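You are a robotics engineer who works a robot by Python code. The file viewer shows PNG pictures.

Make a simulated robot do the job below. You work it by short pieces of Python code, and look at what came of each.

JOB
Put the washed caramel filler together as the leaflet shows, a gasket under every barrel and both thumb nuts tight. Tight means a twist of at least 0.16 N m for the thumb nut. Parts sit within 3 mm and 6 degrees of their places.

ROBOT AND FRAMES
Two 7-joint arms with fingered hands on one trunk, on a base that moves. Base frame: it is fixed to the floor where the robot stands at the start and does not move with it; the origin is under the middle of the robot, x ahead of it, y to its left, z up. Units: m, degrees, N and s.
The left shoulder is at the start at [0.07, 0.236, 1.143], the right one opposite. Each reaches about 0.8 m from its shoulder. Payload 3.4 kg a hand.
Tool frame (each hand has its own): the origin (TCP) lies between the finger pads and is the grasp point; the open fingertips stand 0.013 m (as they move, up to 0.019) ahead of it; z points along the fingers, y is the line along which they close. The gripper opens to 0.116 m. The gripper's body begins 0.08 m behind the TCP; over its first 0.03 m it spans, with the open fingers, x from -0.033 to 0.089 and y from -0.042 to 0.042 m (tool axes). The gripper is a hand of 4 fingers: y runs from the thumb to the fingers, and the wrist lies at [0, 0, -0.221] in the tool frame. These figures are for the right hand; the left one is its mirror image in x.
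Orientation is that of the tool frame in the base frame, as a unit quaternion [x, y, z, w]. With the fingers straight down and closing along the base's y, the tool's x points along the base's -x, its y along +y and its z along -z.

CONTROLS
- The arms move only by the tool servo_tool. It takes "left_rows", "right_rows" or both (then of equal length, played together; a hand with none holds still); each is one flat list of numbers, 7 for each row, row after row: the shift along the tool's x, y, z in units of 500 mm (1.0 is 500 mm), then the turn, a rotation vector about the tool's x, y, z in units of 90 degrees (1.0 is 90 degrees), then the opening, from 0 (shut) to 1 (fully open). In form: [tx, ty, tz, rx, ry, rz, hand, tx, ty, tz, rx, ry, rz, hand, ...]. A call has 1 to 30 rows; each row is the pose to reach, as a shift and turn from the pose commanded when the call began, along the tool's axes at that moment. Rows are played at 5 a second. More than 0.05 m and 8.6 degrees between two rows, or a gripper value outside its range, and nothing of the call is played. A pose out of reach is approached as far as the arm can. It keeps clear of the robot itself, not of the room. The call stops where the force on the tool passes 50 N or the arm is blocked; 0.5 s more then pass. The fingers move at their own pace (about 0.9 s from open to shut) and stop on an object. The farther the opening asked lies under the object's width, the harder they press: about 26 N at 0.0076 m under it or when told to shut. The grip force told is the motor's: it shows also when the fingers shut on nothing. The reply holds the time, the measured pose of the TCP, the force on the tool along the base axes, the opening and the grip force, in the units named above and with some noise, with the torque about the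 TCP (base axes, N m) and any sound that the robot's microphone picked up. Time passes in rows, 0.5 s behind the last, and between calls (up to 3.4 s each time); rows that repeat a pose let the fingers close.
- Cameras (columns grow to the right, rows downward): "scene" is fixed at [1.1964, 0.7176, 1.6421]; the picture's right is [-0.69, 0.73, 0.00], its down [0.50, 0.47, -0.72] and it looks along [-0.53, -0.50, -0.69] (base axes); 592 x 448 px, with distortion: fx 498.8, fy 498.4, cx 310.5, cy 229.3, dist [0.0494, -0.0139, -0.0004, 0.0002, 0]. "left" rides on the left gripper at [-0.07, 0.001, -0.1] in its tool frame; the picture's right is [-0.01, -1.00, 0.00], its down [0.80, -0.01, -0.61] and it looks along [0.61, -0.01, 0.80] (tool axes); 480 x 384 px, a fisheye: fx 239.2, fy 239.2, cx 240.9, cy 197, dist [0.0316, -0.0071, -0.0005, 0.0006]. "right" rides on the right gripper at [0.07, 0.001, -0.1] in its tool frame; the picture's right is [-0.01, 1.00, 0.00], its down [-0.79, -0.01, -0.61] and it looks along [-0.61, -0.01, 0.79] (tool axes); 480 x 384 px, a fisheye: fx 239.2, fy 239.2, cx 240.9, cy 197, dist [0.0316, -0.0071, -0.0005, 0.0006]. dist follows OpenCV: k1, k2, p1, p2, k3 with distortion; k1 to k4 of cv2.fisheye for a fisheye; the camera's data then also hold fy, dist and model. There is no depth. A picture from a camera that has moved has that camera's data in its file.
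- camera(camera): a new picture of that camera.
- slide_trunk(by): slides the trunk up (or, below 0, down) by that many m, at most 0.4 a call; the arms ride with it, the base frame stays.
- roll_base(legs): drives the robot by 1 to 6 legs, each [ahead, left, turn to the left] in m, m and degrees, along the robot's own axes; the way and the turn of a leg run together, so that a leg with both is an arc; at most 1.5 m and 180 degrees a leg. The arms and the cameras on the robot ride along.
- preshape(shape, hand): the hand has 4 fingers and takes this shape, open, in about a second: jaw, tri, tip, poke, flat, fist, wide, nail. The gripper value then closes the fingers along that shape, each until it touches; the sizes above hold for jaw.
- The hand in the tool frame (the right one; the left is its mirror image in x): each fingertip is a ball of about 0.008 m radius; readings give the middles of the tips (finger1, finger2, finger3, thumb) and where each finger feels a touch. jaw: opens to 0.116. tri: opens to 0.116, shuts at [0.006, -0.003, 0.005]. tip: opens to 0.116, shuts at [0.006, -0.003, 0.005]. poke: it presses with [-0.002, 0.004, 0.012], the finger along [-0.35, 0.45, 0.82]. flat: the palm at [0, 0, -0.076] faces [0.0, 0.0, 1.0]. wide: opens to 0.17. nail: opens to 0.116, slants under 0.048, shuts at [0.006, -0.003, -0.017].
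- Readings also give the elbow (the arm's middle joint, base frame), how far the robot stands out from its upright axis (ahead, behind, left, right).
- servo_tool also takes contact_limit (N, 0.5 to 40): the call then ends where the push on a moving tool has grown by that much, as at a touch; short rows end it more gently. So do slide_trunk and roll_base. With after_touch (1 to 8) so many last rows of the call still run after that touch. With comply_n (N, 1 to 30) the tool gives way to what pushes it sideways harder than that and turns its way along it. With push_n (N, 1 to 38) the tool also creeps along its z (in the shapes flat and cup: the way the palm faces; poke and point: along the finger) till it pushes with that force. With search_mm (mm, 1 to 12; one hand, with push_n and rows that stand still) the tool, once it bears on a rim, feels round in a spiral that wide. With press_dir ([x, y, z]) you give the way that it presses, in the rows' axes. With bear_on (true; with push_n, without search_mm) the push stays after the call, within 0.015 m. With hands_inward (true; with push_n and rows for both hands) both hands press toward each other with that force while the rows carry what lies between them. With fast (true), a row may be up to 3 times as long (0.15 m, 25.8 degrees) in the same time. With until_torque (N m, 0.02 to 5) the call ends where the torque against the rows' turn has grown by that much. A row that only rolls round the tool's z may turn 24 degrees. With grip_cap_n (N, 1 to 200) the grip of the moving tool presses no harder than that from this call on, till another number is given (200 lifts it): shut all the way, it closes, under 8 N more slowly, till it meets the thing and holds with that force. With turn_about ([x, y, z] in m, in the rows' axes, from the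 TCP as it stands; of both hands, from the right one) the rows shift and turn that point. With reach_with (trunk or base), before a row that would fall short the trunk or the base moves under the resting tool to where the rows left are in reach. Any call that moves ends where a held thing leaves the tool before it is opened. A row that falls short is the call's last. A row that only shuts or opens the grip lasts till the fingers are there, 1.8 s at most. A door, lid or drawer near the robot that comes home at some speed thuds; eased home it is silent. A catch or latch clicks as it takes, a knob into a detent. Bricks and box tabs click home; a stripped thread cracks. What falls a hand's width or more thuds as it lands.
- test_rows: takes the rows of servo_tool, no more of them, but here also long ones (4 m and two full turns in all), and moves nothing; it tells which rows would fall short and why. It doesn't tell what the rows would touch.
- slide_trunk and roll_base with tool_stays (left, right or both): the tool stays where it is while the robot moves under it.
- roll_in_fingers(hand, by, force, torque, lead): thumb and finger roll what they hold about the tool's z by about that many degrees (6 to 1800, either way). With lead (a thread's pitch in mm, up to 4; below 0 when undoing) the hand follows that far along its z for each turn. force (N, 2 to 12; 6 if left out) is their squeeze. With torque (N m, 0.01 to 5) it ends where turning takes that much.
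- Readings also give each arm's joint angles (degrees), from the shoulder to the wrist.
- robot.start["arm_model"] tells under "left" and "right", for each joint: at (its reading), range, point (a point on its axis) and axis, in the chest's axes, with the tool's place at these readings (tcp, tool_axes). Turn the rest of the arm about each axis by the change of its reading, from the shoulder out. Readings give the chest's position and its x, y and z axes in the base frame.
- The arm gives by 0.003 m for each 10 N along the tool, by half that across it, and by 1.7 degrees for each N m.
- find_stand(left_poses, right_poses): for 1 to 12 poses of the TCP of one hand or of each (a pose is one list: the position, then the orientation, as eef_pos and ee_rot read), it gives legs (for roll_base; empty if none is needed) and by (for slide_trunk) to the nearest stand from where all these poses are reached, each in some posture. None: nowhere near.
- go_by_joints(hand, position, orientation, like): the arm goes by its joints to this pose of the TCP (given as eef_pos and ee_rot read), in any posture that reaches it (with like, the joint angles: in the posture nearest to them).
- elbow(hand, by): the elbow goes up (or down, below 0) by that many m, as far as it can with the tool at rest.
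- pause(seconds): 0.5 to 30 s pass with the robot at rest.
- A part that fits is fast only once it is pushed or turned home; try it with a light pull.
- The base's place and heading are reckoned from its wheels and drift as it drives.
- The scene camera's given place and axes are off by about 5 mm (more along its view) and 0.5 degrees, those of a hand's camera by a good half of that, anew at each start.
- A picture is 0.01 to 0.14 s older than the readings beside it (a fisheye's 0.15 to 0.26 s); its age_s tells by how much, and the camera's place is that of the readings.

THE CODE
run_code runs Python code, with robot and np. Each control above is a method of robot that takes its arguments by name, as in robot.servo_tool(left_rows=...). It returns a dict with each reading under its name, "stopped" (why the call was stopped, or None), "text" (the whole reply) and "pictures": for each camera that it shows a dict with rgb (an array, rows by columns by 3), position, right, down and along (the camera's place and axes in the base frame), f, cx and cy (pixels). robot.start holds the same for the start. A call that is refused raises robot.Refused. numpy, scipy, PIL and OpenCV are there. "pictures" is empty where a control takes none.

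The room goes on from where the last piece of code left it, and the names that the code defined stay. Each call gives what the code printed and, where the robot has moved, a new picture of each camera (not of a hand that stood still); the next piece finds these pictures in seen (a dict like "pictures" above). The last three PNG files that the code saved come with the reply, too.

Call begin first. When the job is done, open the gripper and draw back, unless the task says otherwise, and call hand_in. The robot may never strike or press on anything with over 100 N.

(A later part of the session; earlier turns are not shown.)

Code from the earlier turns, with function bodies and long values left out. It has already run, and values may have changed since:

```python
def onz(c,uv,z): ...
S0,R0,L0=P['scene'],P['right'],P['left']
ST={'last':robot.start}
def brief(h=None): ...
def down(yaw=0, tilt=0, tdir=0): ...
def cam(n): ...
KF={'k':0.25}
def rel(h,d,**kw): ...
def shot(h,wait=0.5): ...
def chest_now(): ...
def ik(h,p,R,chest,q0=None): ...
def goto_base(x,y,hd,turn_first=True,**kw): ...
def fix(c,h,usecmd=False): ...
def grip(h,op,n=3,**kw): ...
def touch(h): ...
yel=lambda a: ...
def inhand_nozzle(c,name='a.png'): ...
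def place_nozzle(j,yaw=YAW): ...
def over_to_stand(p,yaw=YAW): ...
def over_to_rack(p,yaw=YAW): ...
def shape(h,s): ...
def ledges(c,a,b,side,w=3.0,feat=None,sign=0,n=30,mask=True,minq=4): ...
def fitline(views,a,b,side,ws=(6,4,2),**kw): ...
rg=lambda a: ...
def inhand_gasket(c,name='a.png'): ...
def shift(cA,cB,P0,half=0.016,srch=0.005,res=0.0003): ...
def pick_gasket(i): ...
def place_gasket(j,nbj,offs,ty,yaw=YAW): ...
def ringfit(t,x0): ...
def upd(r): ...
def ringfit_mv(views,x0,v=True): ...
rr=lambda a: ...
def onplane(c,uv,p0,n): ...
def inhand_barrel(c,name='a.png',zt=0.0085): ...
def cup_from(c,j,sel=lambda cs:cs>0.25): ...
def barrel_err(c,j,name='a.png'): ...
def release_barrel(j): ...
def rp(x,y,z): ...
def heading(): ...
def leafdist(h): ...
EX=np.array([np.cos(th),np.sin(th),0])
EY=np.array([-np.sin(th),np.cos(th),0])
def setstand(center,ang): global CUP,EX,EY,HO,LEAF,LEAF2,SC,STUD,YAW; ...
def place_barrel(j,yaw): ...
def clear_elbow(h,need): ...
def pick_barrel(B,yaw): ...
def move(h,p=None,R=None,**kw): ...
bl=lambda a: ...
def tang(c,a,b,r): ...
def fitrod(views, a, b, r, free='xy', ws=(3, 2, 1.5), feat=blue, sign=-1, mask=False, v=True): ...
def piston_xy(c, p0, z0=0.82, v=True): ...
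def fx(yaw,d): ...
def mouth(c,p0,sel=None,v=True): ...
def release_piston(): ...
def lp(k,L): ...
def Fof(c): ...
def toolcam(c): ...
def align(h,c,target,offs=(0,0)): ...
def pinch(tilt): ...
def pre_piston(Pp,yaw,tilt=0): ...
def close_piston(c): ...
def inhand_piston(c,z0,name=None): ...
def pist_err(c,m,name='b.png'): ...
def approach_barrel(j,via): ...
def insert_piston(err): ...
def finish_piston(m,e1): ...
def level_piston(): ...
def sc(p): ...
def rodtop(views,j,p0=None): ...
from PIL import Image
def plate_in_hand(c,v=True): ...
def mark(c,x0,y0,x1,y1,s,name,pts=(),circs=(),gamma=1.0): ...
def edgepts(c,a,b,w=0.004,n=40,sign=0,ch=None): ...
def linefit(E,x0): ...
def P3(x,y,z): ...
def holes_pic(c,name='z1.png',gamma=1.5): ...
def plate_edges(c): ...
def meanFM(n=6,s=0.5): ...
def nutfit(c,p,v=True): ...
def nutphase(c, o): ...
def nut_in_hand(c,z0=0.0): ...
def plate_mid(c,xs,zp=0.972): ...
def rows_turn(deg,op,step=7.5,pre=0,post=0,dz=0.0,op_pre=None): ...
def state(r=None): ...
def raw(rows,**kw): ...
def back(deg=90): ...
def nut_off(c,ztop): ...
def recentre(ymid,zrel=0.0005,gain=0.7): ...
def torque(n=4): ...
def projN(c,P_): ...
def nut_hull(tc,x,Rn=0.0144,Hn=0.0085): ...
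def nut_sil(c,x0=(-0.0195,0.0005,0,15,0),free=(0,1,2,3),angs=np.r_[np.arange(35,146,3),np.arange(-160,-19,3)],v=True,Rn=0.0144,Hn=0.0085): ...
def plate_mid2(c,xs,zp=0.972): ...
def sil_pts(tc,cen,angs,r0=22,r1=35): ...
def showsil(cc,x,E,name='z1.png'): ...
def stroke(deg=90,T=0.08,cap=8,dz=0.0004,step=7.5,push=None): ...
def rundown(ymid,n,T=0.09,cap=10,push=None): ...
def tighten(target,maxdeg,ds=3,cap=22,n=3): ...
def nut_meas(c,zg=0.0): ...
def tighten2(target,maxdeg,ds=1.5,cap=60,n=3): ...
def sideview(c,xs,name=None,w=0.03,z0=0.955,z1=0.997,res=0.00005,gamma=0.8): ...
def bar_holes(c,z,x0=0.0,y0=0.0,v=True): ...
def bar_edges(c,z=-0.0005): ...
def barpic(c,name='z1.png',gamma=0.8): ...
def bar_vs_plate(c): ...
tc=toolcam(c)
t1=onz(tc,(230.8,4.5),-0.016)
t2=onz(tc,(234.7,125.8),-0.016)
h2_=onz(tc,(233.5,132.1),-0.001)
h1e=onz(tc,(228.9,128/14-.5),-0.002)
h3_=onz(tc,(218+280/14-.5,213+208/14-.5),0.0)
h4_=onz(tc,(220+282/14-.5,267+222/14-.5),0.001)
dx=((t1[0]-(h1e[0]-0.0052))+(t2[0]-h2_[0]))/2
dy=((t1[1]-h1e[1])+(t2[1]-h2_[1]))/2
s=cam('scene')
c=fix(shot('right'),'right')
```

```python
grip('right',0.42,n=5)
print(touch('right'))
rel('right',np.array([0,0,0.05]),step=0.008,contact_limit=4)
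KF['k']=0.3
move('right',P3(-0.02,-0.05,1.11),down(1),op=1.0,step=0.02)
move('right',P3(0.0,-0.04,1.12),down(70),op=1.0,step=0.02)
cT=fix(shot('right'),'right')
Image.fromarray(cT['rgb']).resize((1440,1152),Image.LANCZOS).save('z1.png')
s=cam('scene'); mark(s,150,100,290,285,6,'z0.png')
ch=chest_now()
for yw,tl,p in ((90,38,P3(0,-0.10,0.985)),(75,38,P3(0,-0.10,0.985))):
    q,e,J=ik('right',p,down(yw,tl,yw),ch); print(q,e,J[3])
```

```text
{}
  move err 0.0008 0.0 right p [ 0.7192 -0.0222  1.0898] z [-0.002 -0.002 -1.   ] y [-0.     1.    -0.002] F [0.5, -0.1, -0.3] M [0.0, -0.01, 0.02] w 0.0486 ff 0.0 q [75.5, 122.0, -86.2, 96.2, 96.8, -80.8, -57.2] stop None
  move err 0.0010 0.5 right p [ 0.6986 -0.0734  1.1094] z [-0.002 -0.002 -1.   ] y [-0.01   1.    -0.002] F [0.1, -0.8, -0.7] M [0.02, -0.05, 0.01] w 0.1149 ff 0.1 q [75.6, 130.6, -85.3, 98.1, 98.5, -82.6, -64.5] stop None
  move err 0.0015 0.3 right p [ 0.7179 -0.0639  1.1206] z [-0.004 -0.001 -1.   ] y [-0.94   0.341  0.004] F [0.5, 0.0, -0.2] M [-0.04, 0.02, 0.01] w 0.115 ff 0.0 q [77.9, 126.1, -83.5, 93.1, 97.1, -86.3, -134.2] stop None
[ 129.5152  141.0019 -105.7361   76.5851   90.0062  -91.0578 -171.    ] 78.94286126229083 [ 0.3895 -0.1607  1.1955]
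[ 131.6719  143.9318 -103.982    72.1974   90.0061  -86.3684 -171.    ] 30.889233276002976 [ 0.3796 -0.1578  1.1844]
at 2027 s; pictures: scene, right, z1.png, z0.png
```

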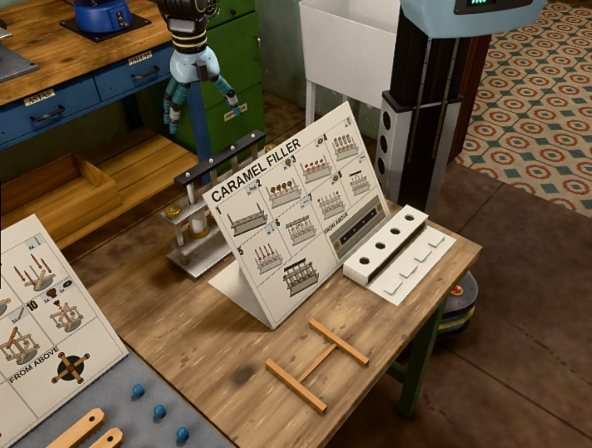

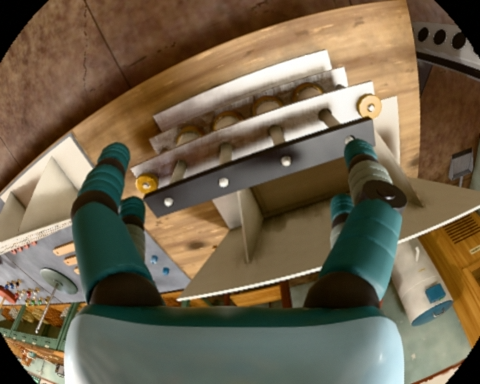

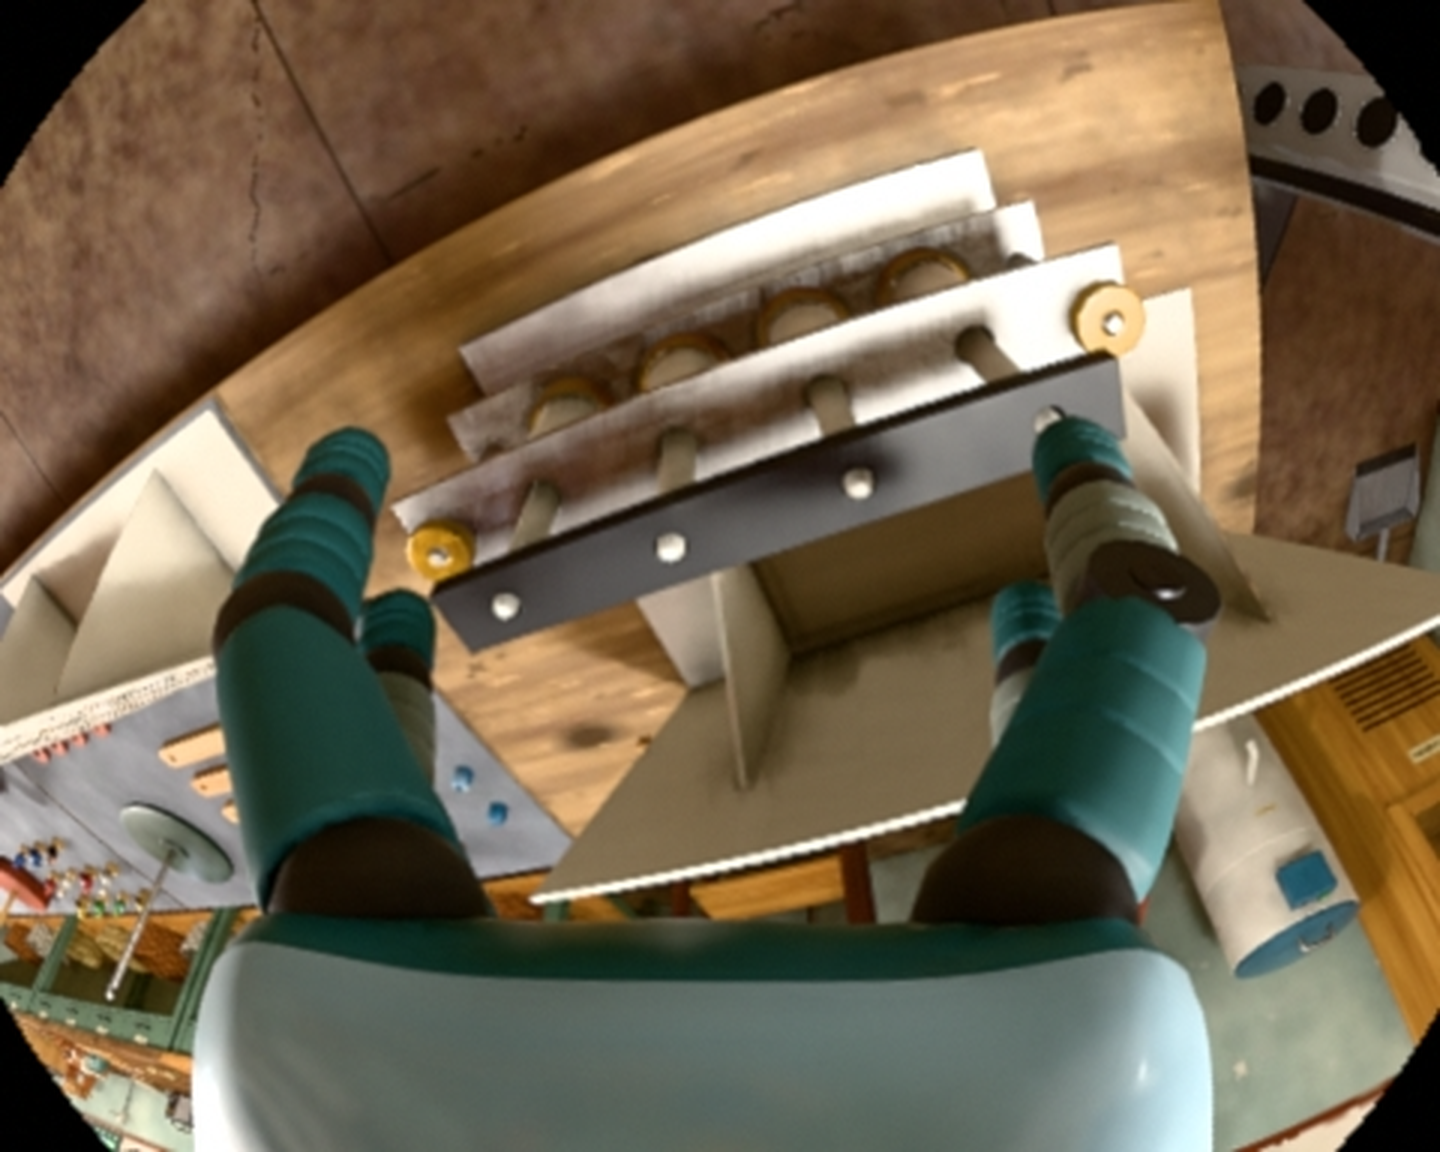

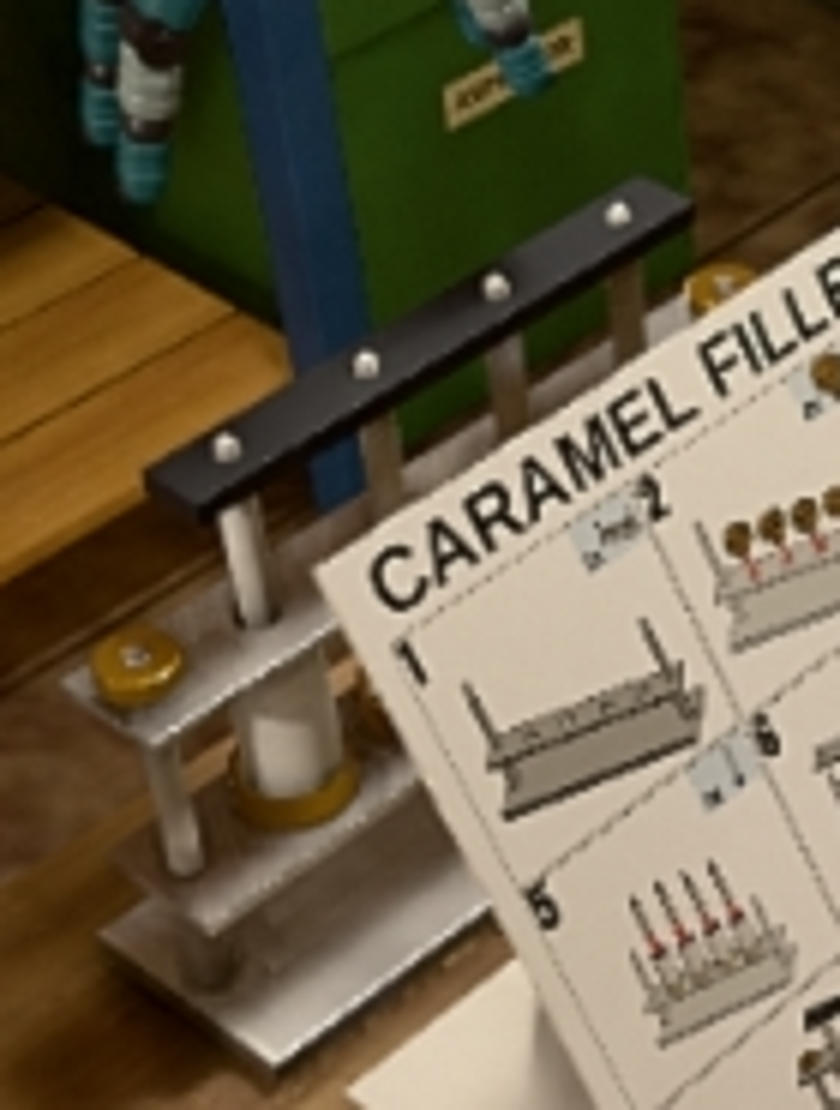

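```python
move('right',np.array([0.70,-0.06,1.19]),down(20),step=0.025)
move('right',np.array([0.68,0.27,1.17]),down(-60),step=0.03)
move('right',np.array([0.70,0.28,1.02]),down(-89),step=0.02,contact_limit=4)
print(leafdist('right'))
c=fix(shot('right'),'right')
Image.fromarray(c['rgb'][::-1,::-1]).resize((1680,1344),Image.LANCZOS).save('z1.png')
```

```text
move err 0.0014 0.1 right p [ 0.699  -0.0608  1.1905] z [ 0.    -0.002 -1.   ] y [-0.343  0.939 -0.002] F [0.5, -0.8, 0.8] M [-0.04, -0.01, 0.02] w 0.115 ff 0.1 q [76.3, 129.3, -72.0, 96.8, 99.4, -96.2, -81.8] stop None
  move err 0.0015 0.2 right p [0.6798 0.2688 1.1691] z [ 0.001 -0.003 -1.   ] y [ 0.866  0.5   -0.001] F [0.5, -0.7, -0.5] M [0.02, -0.01, -0.01] w 0.115 ff 0.0 q [68.2, 78.5, -53.7, 94.5, 86.7, -105.2, 43.1] stop None
  move err 0.0009 0.2 right p [0.7009 0.28   1.0201] z [-0.003 -0.    -1.   ] y [ 1.     0.02  -0.003] F [-1.4, 0.1, 0.5] M [0.04, 0.0, 0.02] w 0.115 ff 0.0 q [55.7, 74.3, -63.0, 86.0, 81.7, -83.1, 67.9] stop None
[0.21  0.182 0.136]
at 2040 s; pictures: scene, right, z1.png
```

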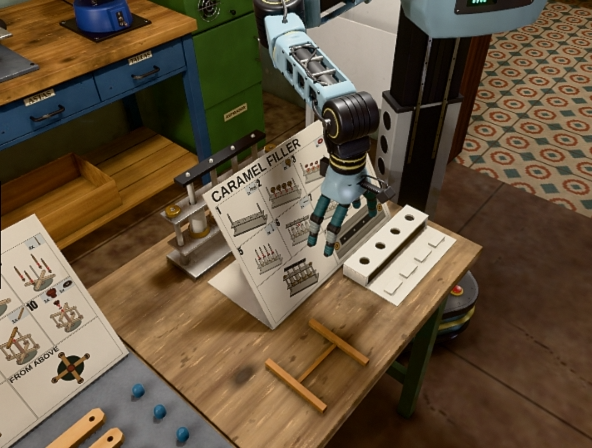

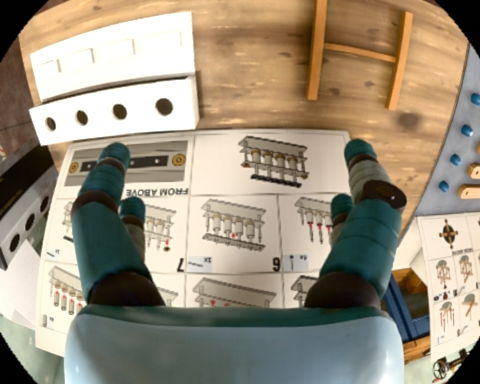

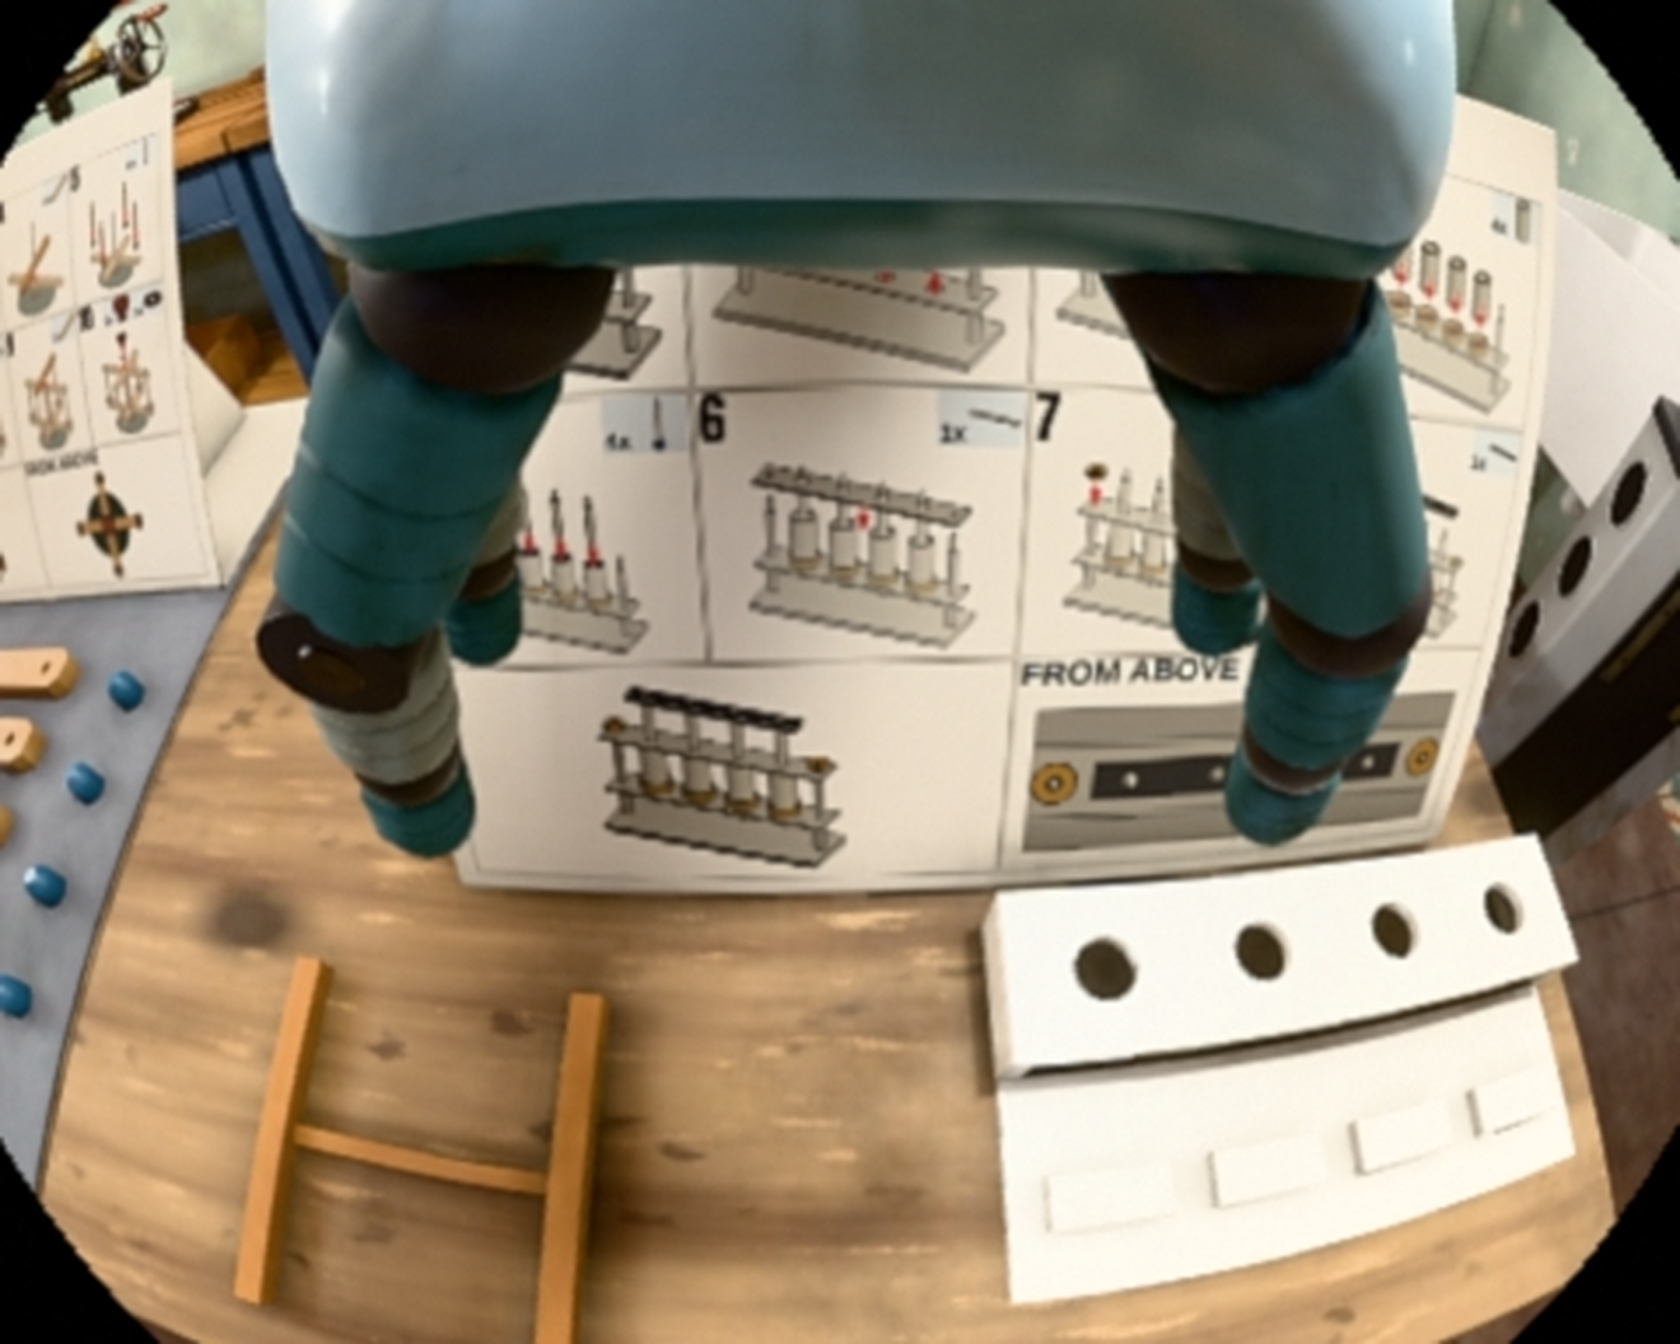

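```python
move('right',np.array([0.69,0.29,1.20]),down(-80),step=0.025)
move('right',np.array([0.60,0.33,1.22]),down(0),step=0.03)
move('right',np.array(rp(0.40,-0.22,1.22)),down(heading()),op=1.0,step=0.03)
goto_base(0.0,0.12,heading())
r=robot.pause(seconds=3); upd(r); brief('right'); brief('left')
s=cam('scene')
W_=Image.new('RGB',(1184,1792)); W_.paste(Image.fromarray(S0['rgb']).resize((1184,896),Image.LANCZOS),(0,0)); W_.paste(Image.fromarray(s['rgb']).resize((1184,896),Image.LANCZOS),(0,896)); W_.save('z1.png')
```

```text
move err 0.0016 0.2 right p [0.6893 0.2912 1.2008] z [-0.001 -0.002 -1.   ] y [ 0.984  0.176 -0.002] F [-0.7, 0.3, 0.2] M [0.0, -0.01, 0.0] w 0.115 ff 0.1 q [73.3, 71.3, -51.9, 87.2, 83.2, -111.9, 61.6] stop None
  move err 0.0009 0.4 right p [0.6001 0.3308 1.2203] z [ 0.006 -0.002 -1.   ] y [ 0.004  1.    -0.002] F [-0.5, -0.5, 0.5] M [-0.02, 0.04, 0.01] w 0.115 ff 0.1 q [80.7, 67.2, -58.2, 100.4, 90.2, -113.5, 1.3] stop None
  move err 0.0018 0.3 right p [0.4551 0.3534 1.219 ] z [ 0.002 -0.003 -1.   ] y [-0.853  0.522 -0.003] F [0.3, -0.7, -0.1] M [-0.02, 0.02, 0.01] w 0.115 ff 0.0 q [91.8, 59.2, -69.9, 118.2, 101.3, -108.6, -28.8] stop None
base [-0.0048, 0.1205, 58.9] None [0.456, 0.263, 0.548, 0.529]
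right p [0.395  0.3476 1.2198] z [ 0.  0. -1.] y [-0.853  0.522  0.   ] F [-0.6, -0.2, 0.0] M [0.04, 0.01, 0.02] w 0.115 ff 0.1 q [91.7, 59.5, -69.8, 118.5, 101.3, -108.4, -28.8] stop None
left p [-0.021   0.5547  1.19  ] z [ 0.003  0.004 -1.   ] y [-0.853  0.522 -0.   ] F [0.7, -0.1, 0.4] M [0.01, 0.01, 0.0] w 0.1159 ff 0.1 q [112.9, 70.9, -96.5, 129.7, -74.8, 96.8, -30.8] stop None
at 2054 s; pictures: scene, right, left, z1.png
```

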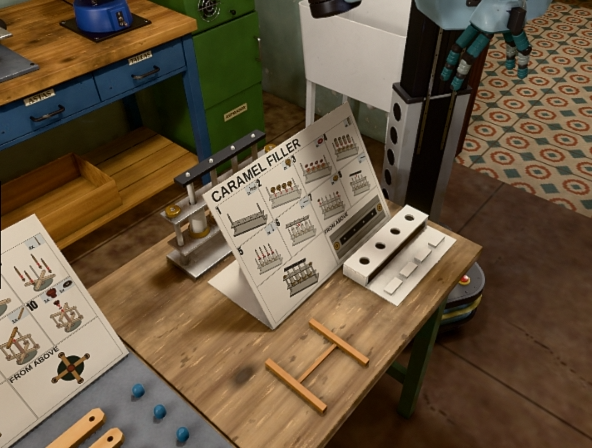

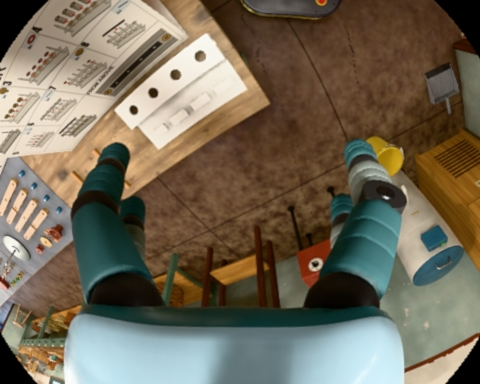

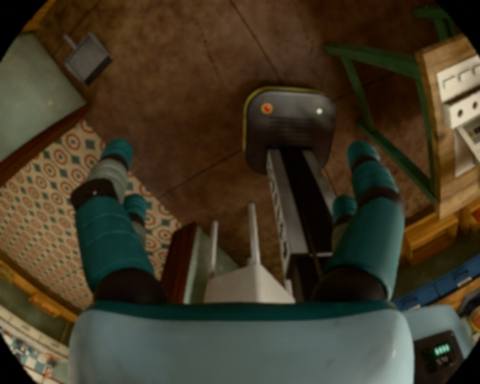

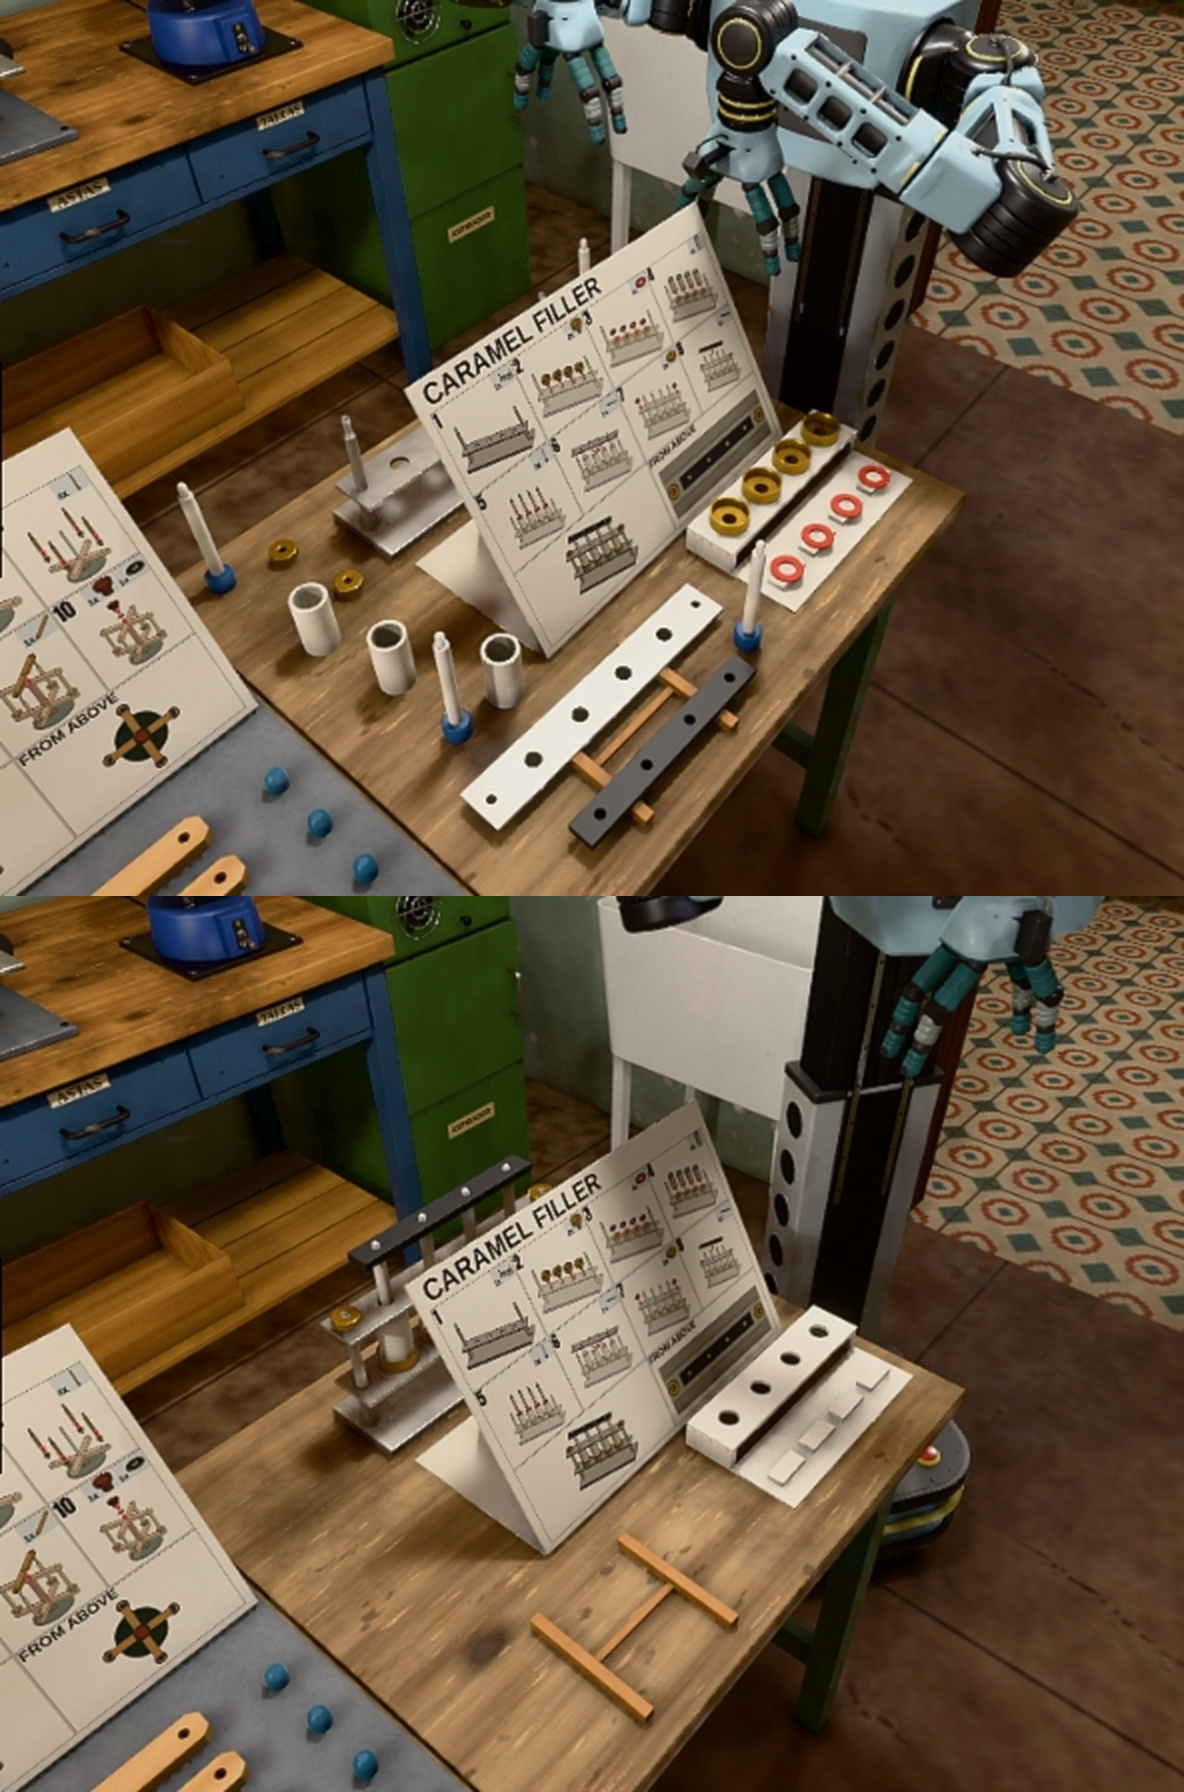

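Request:
hand_in()

```text
Handed in.
```

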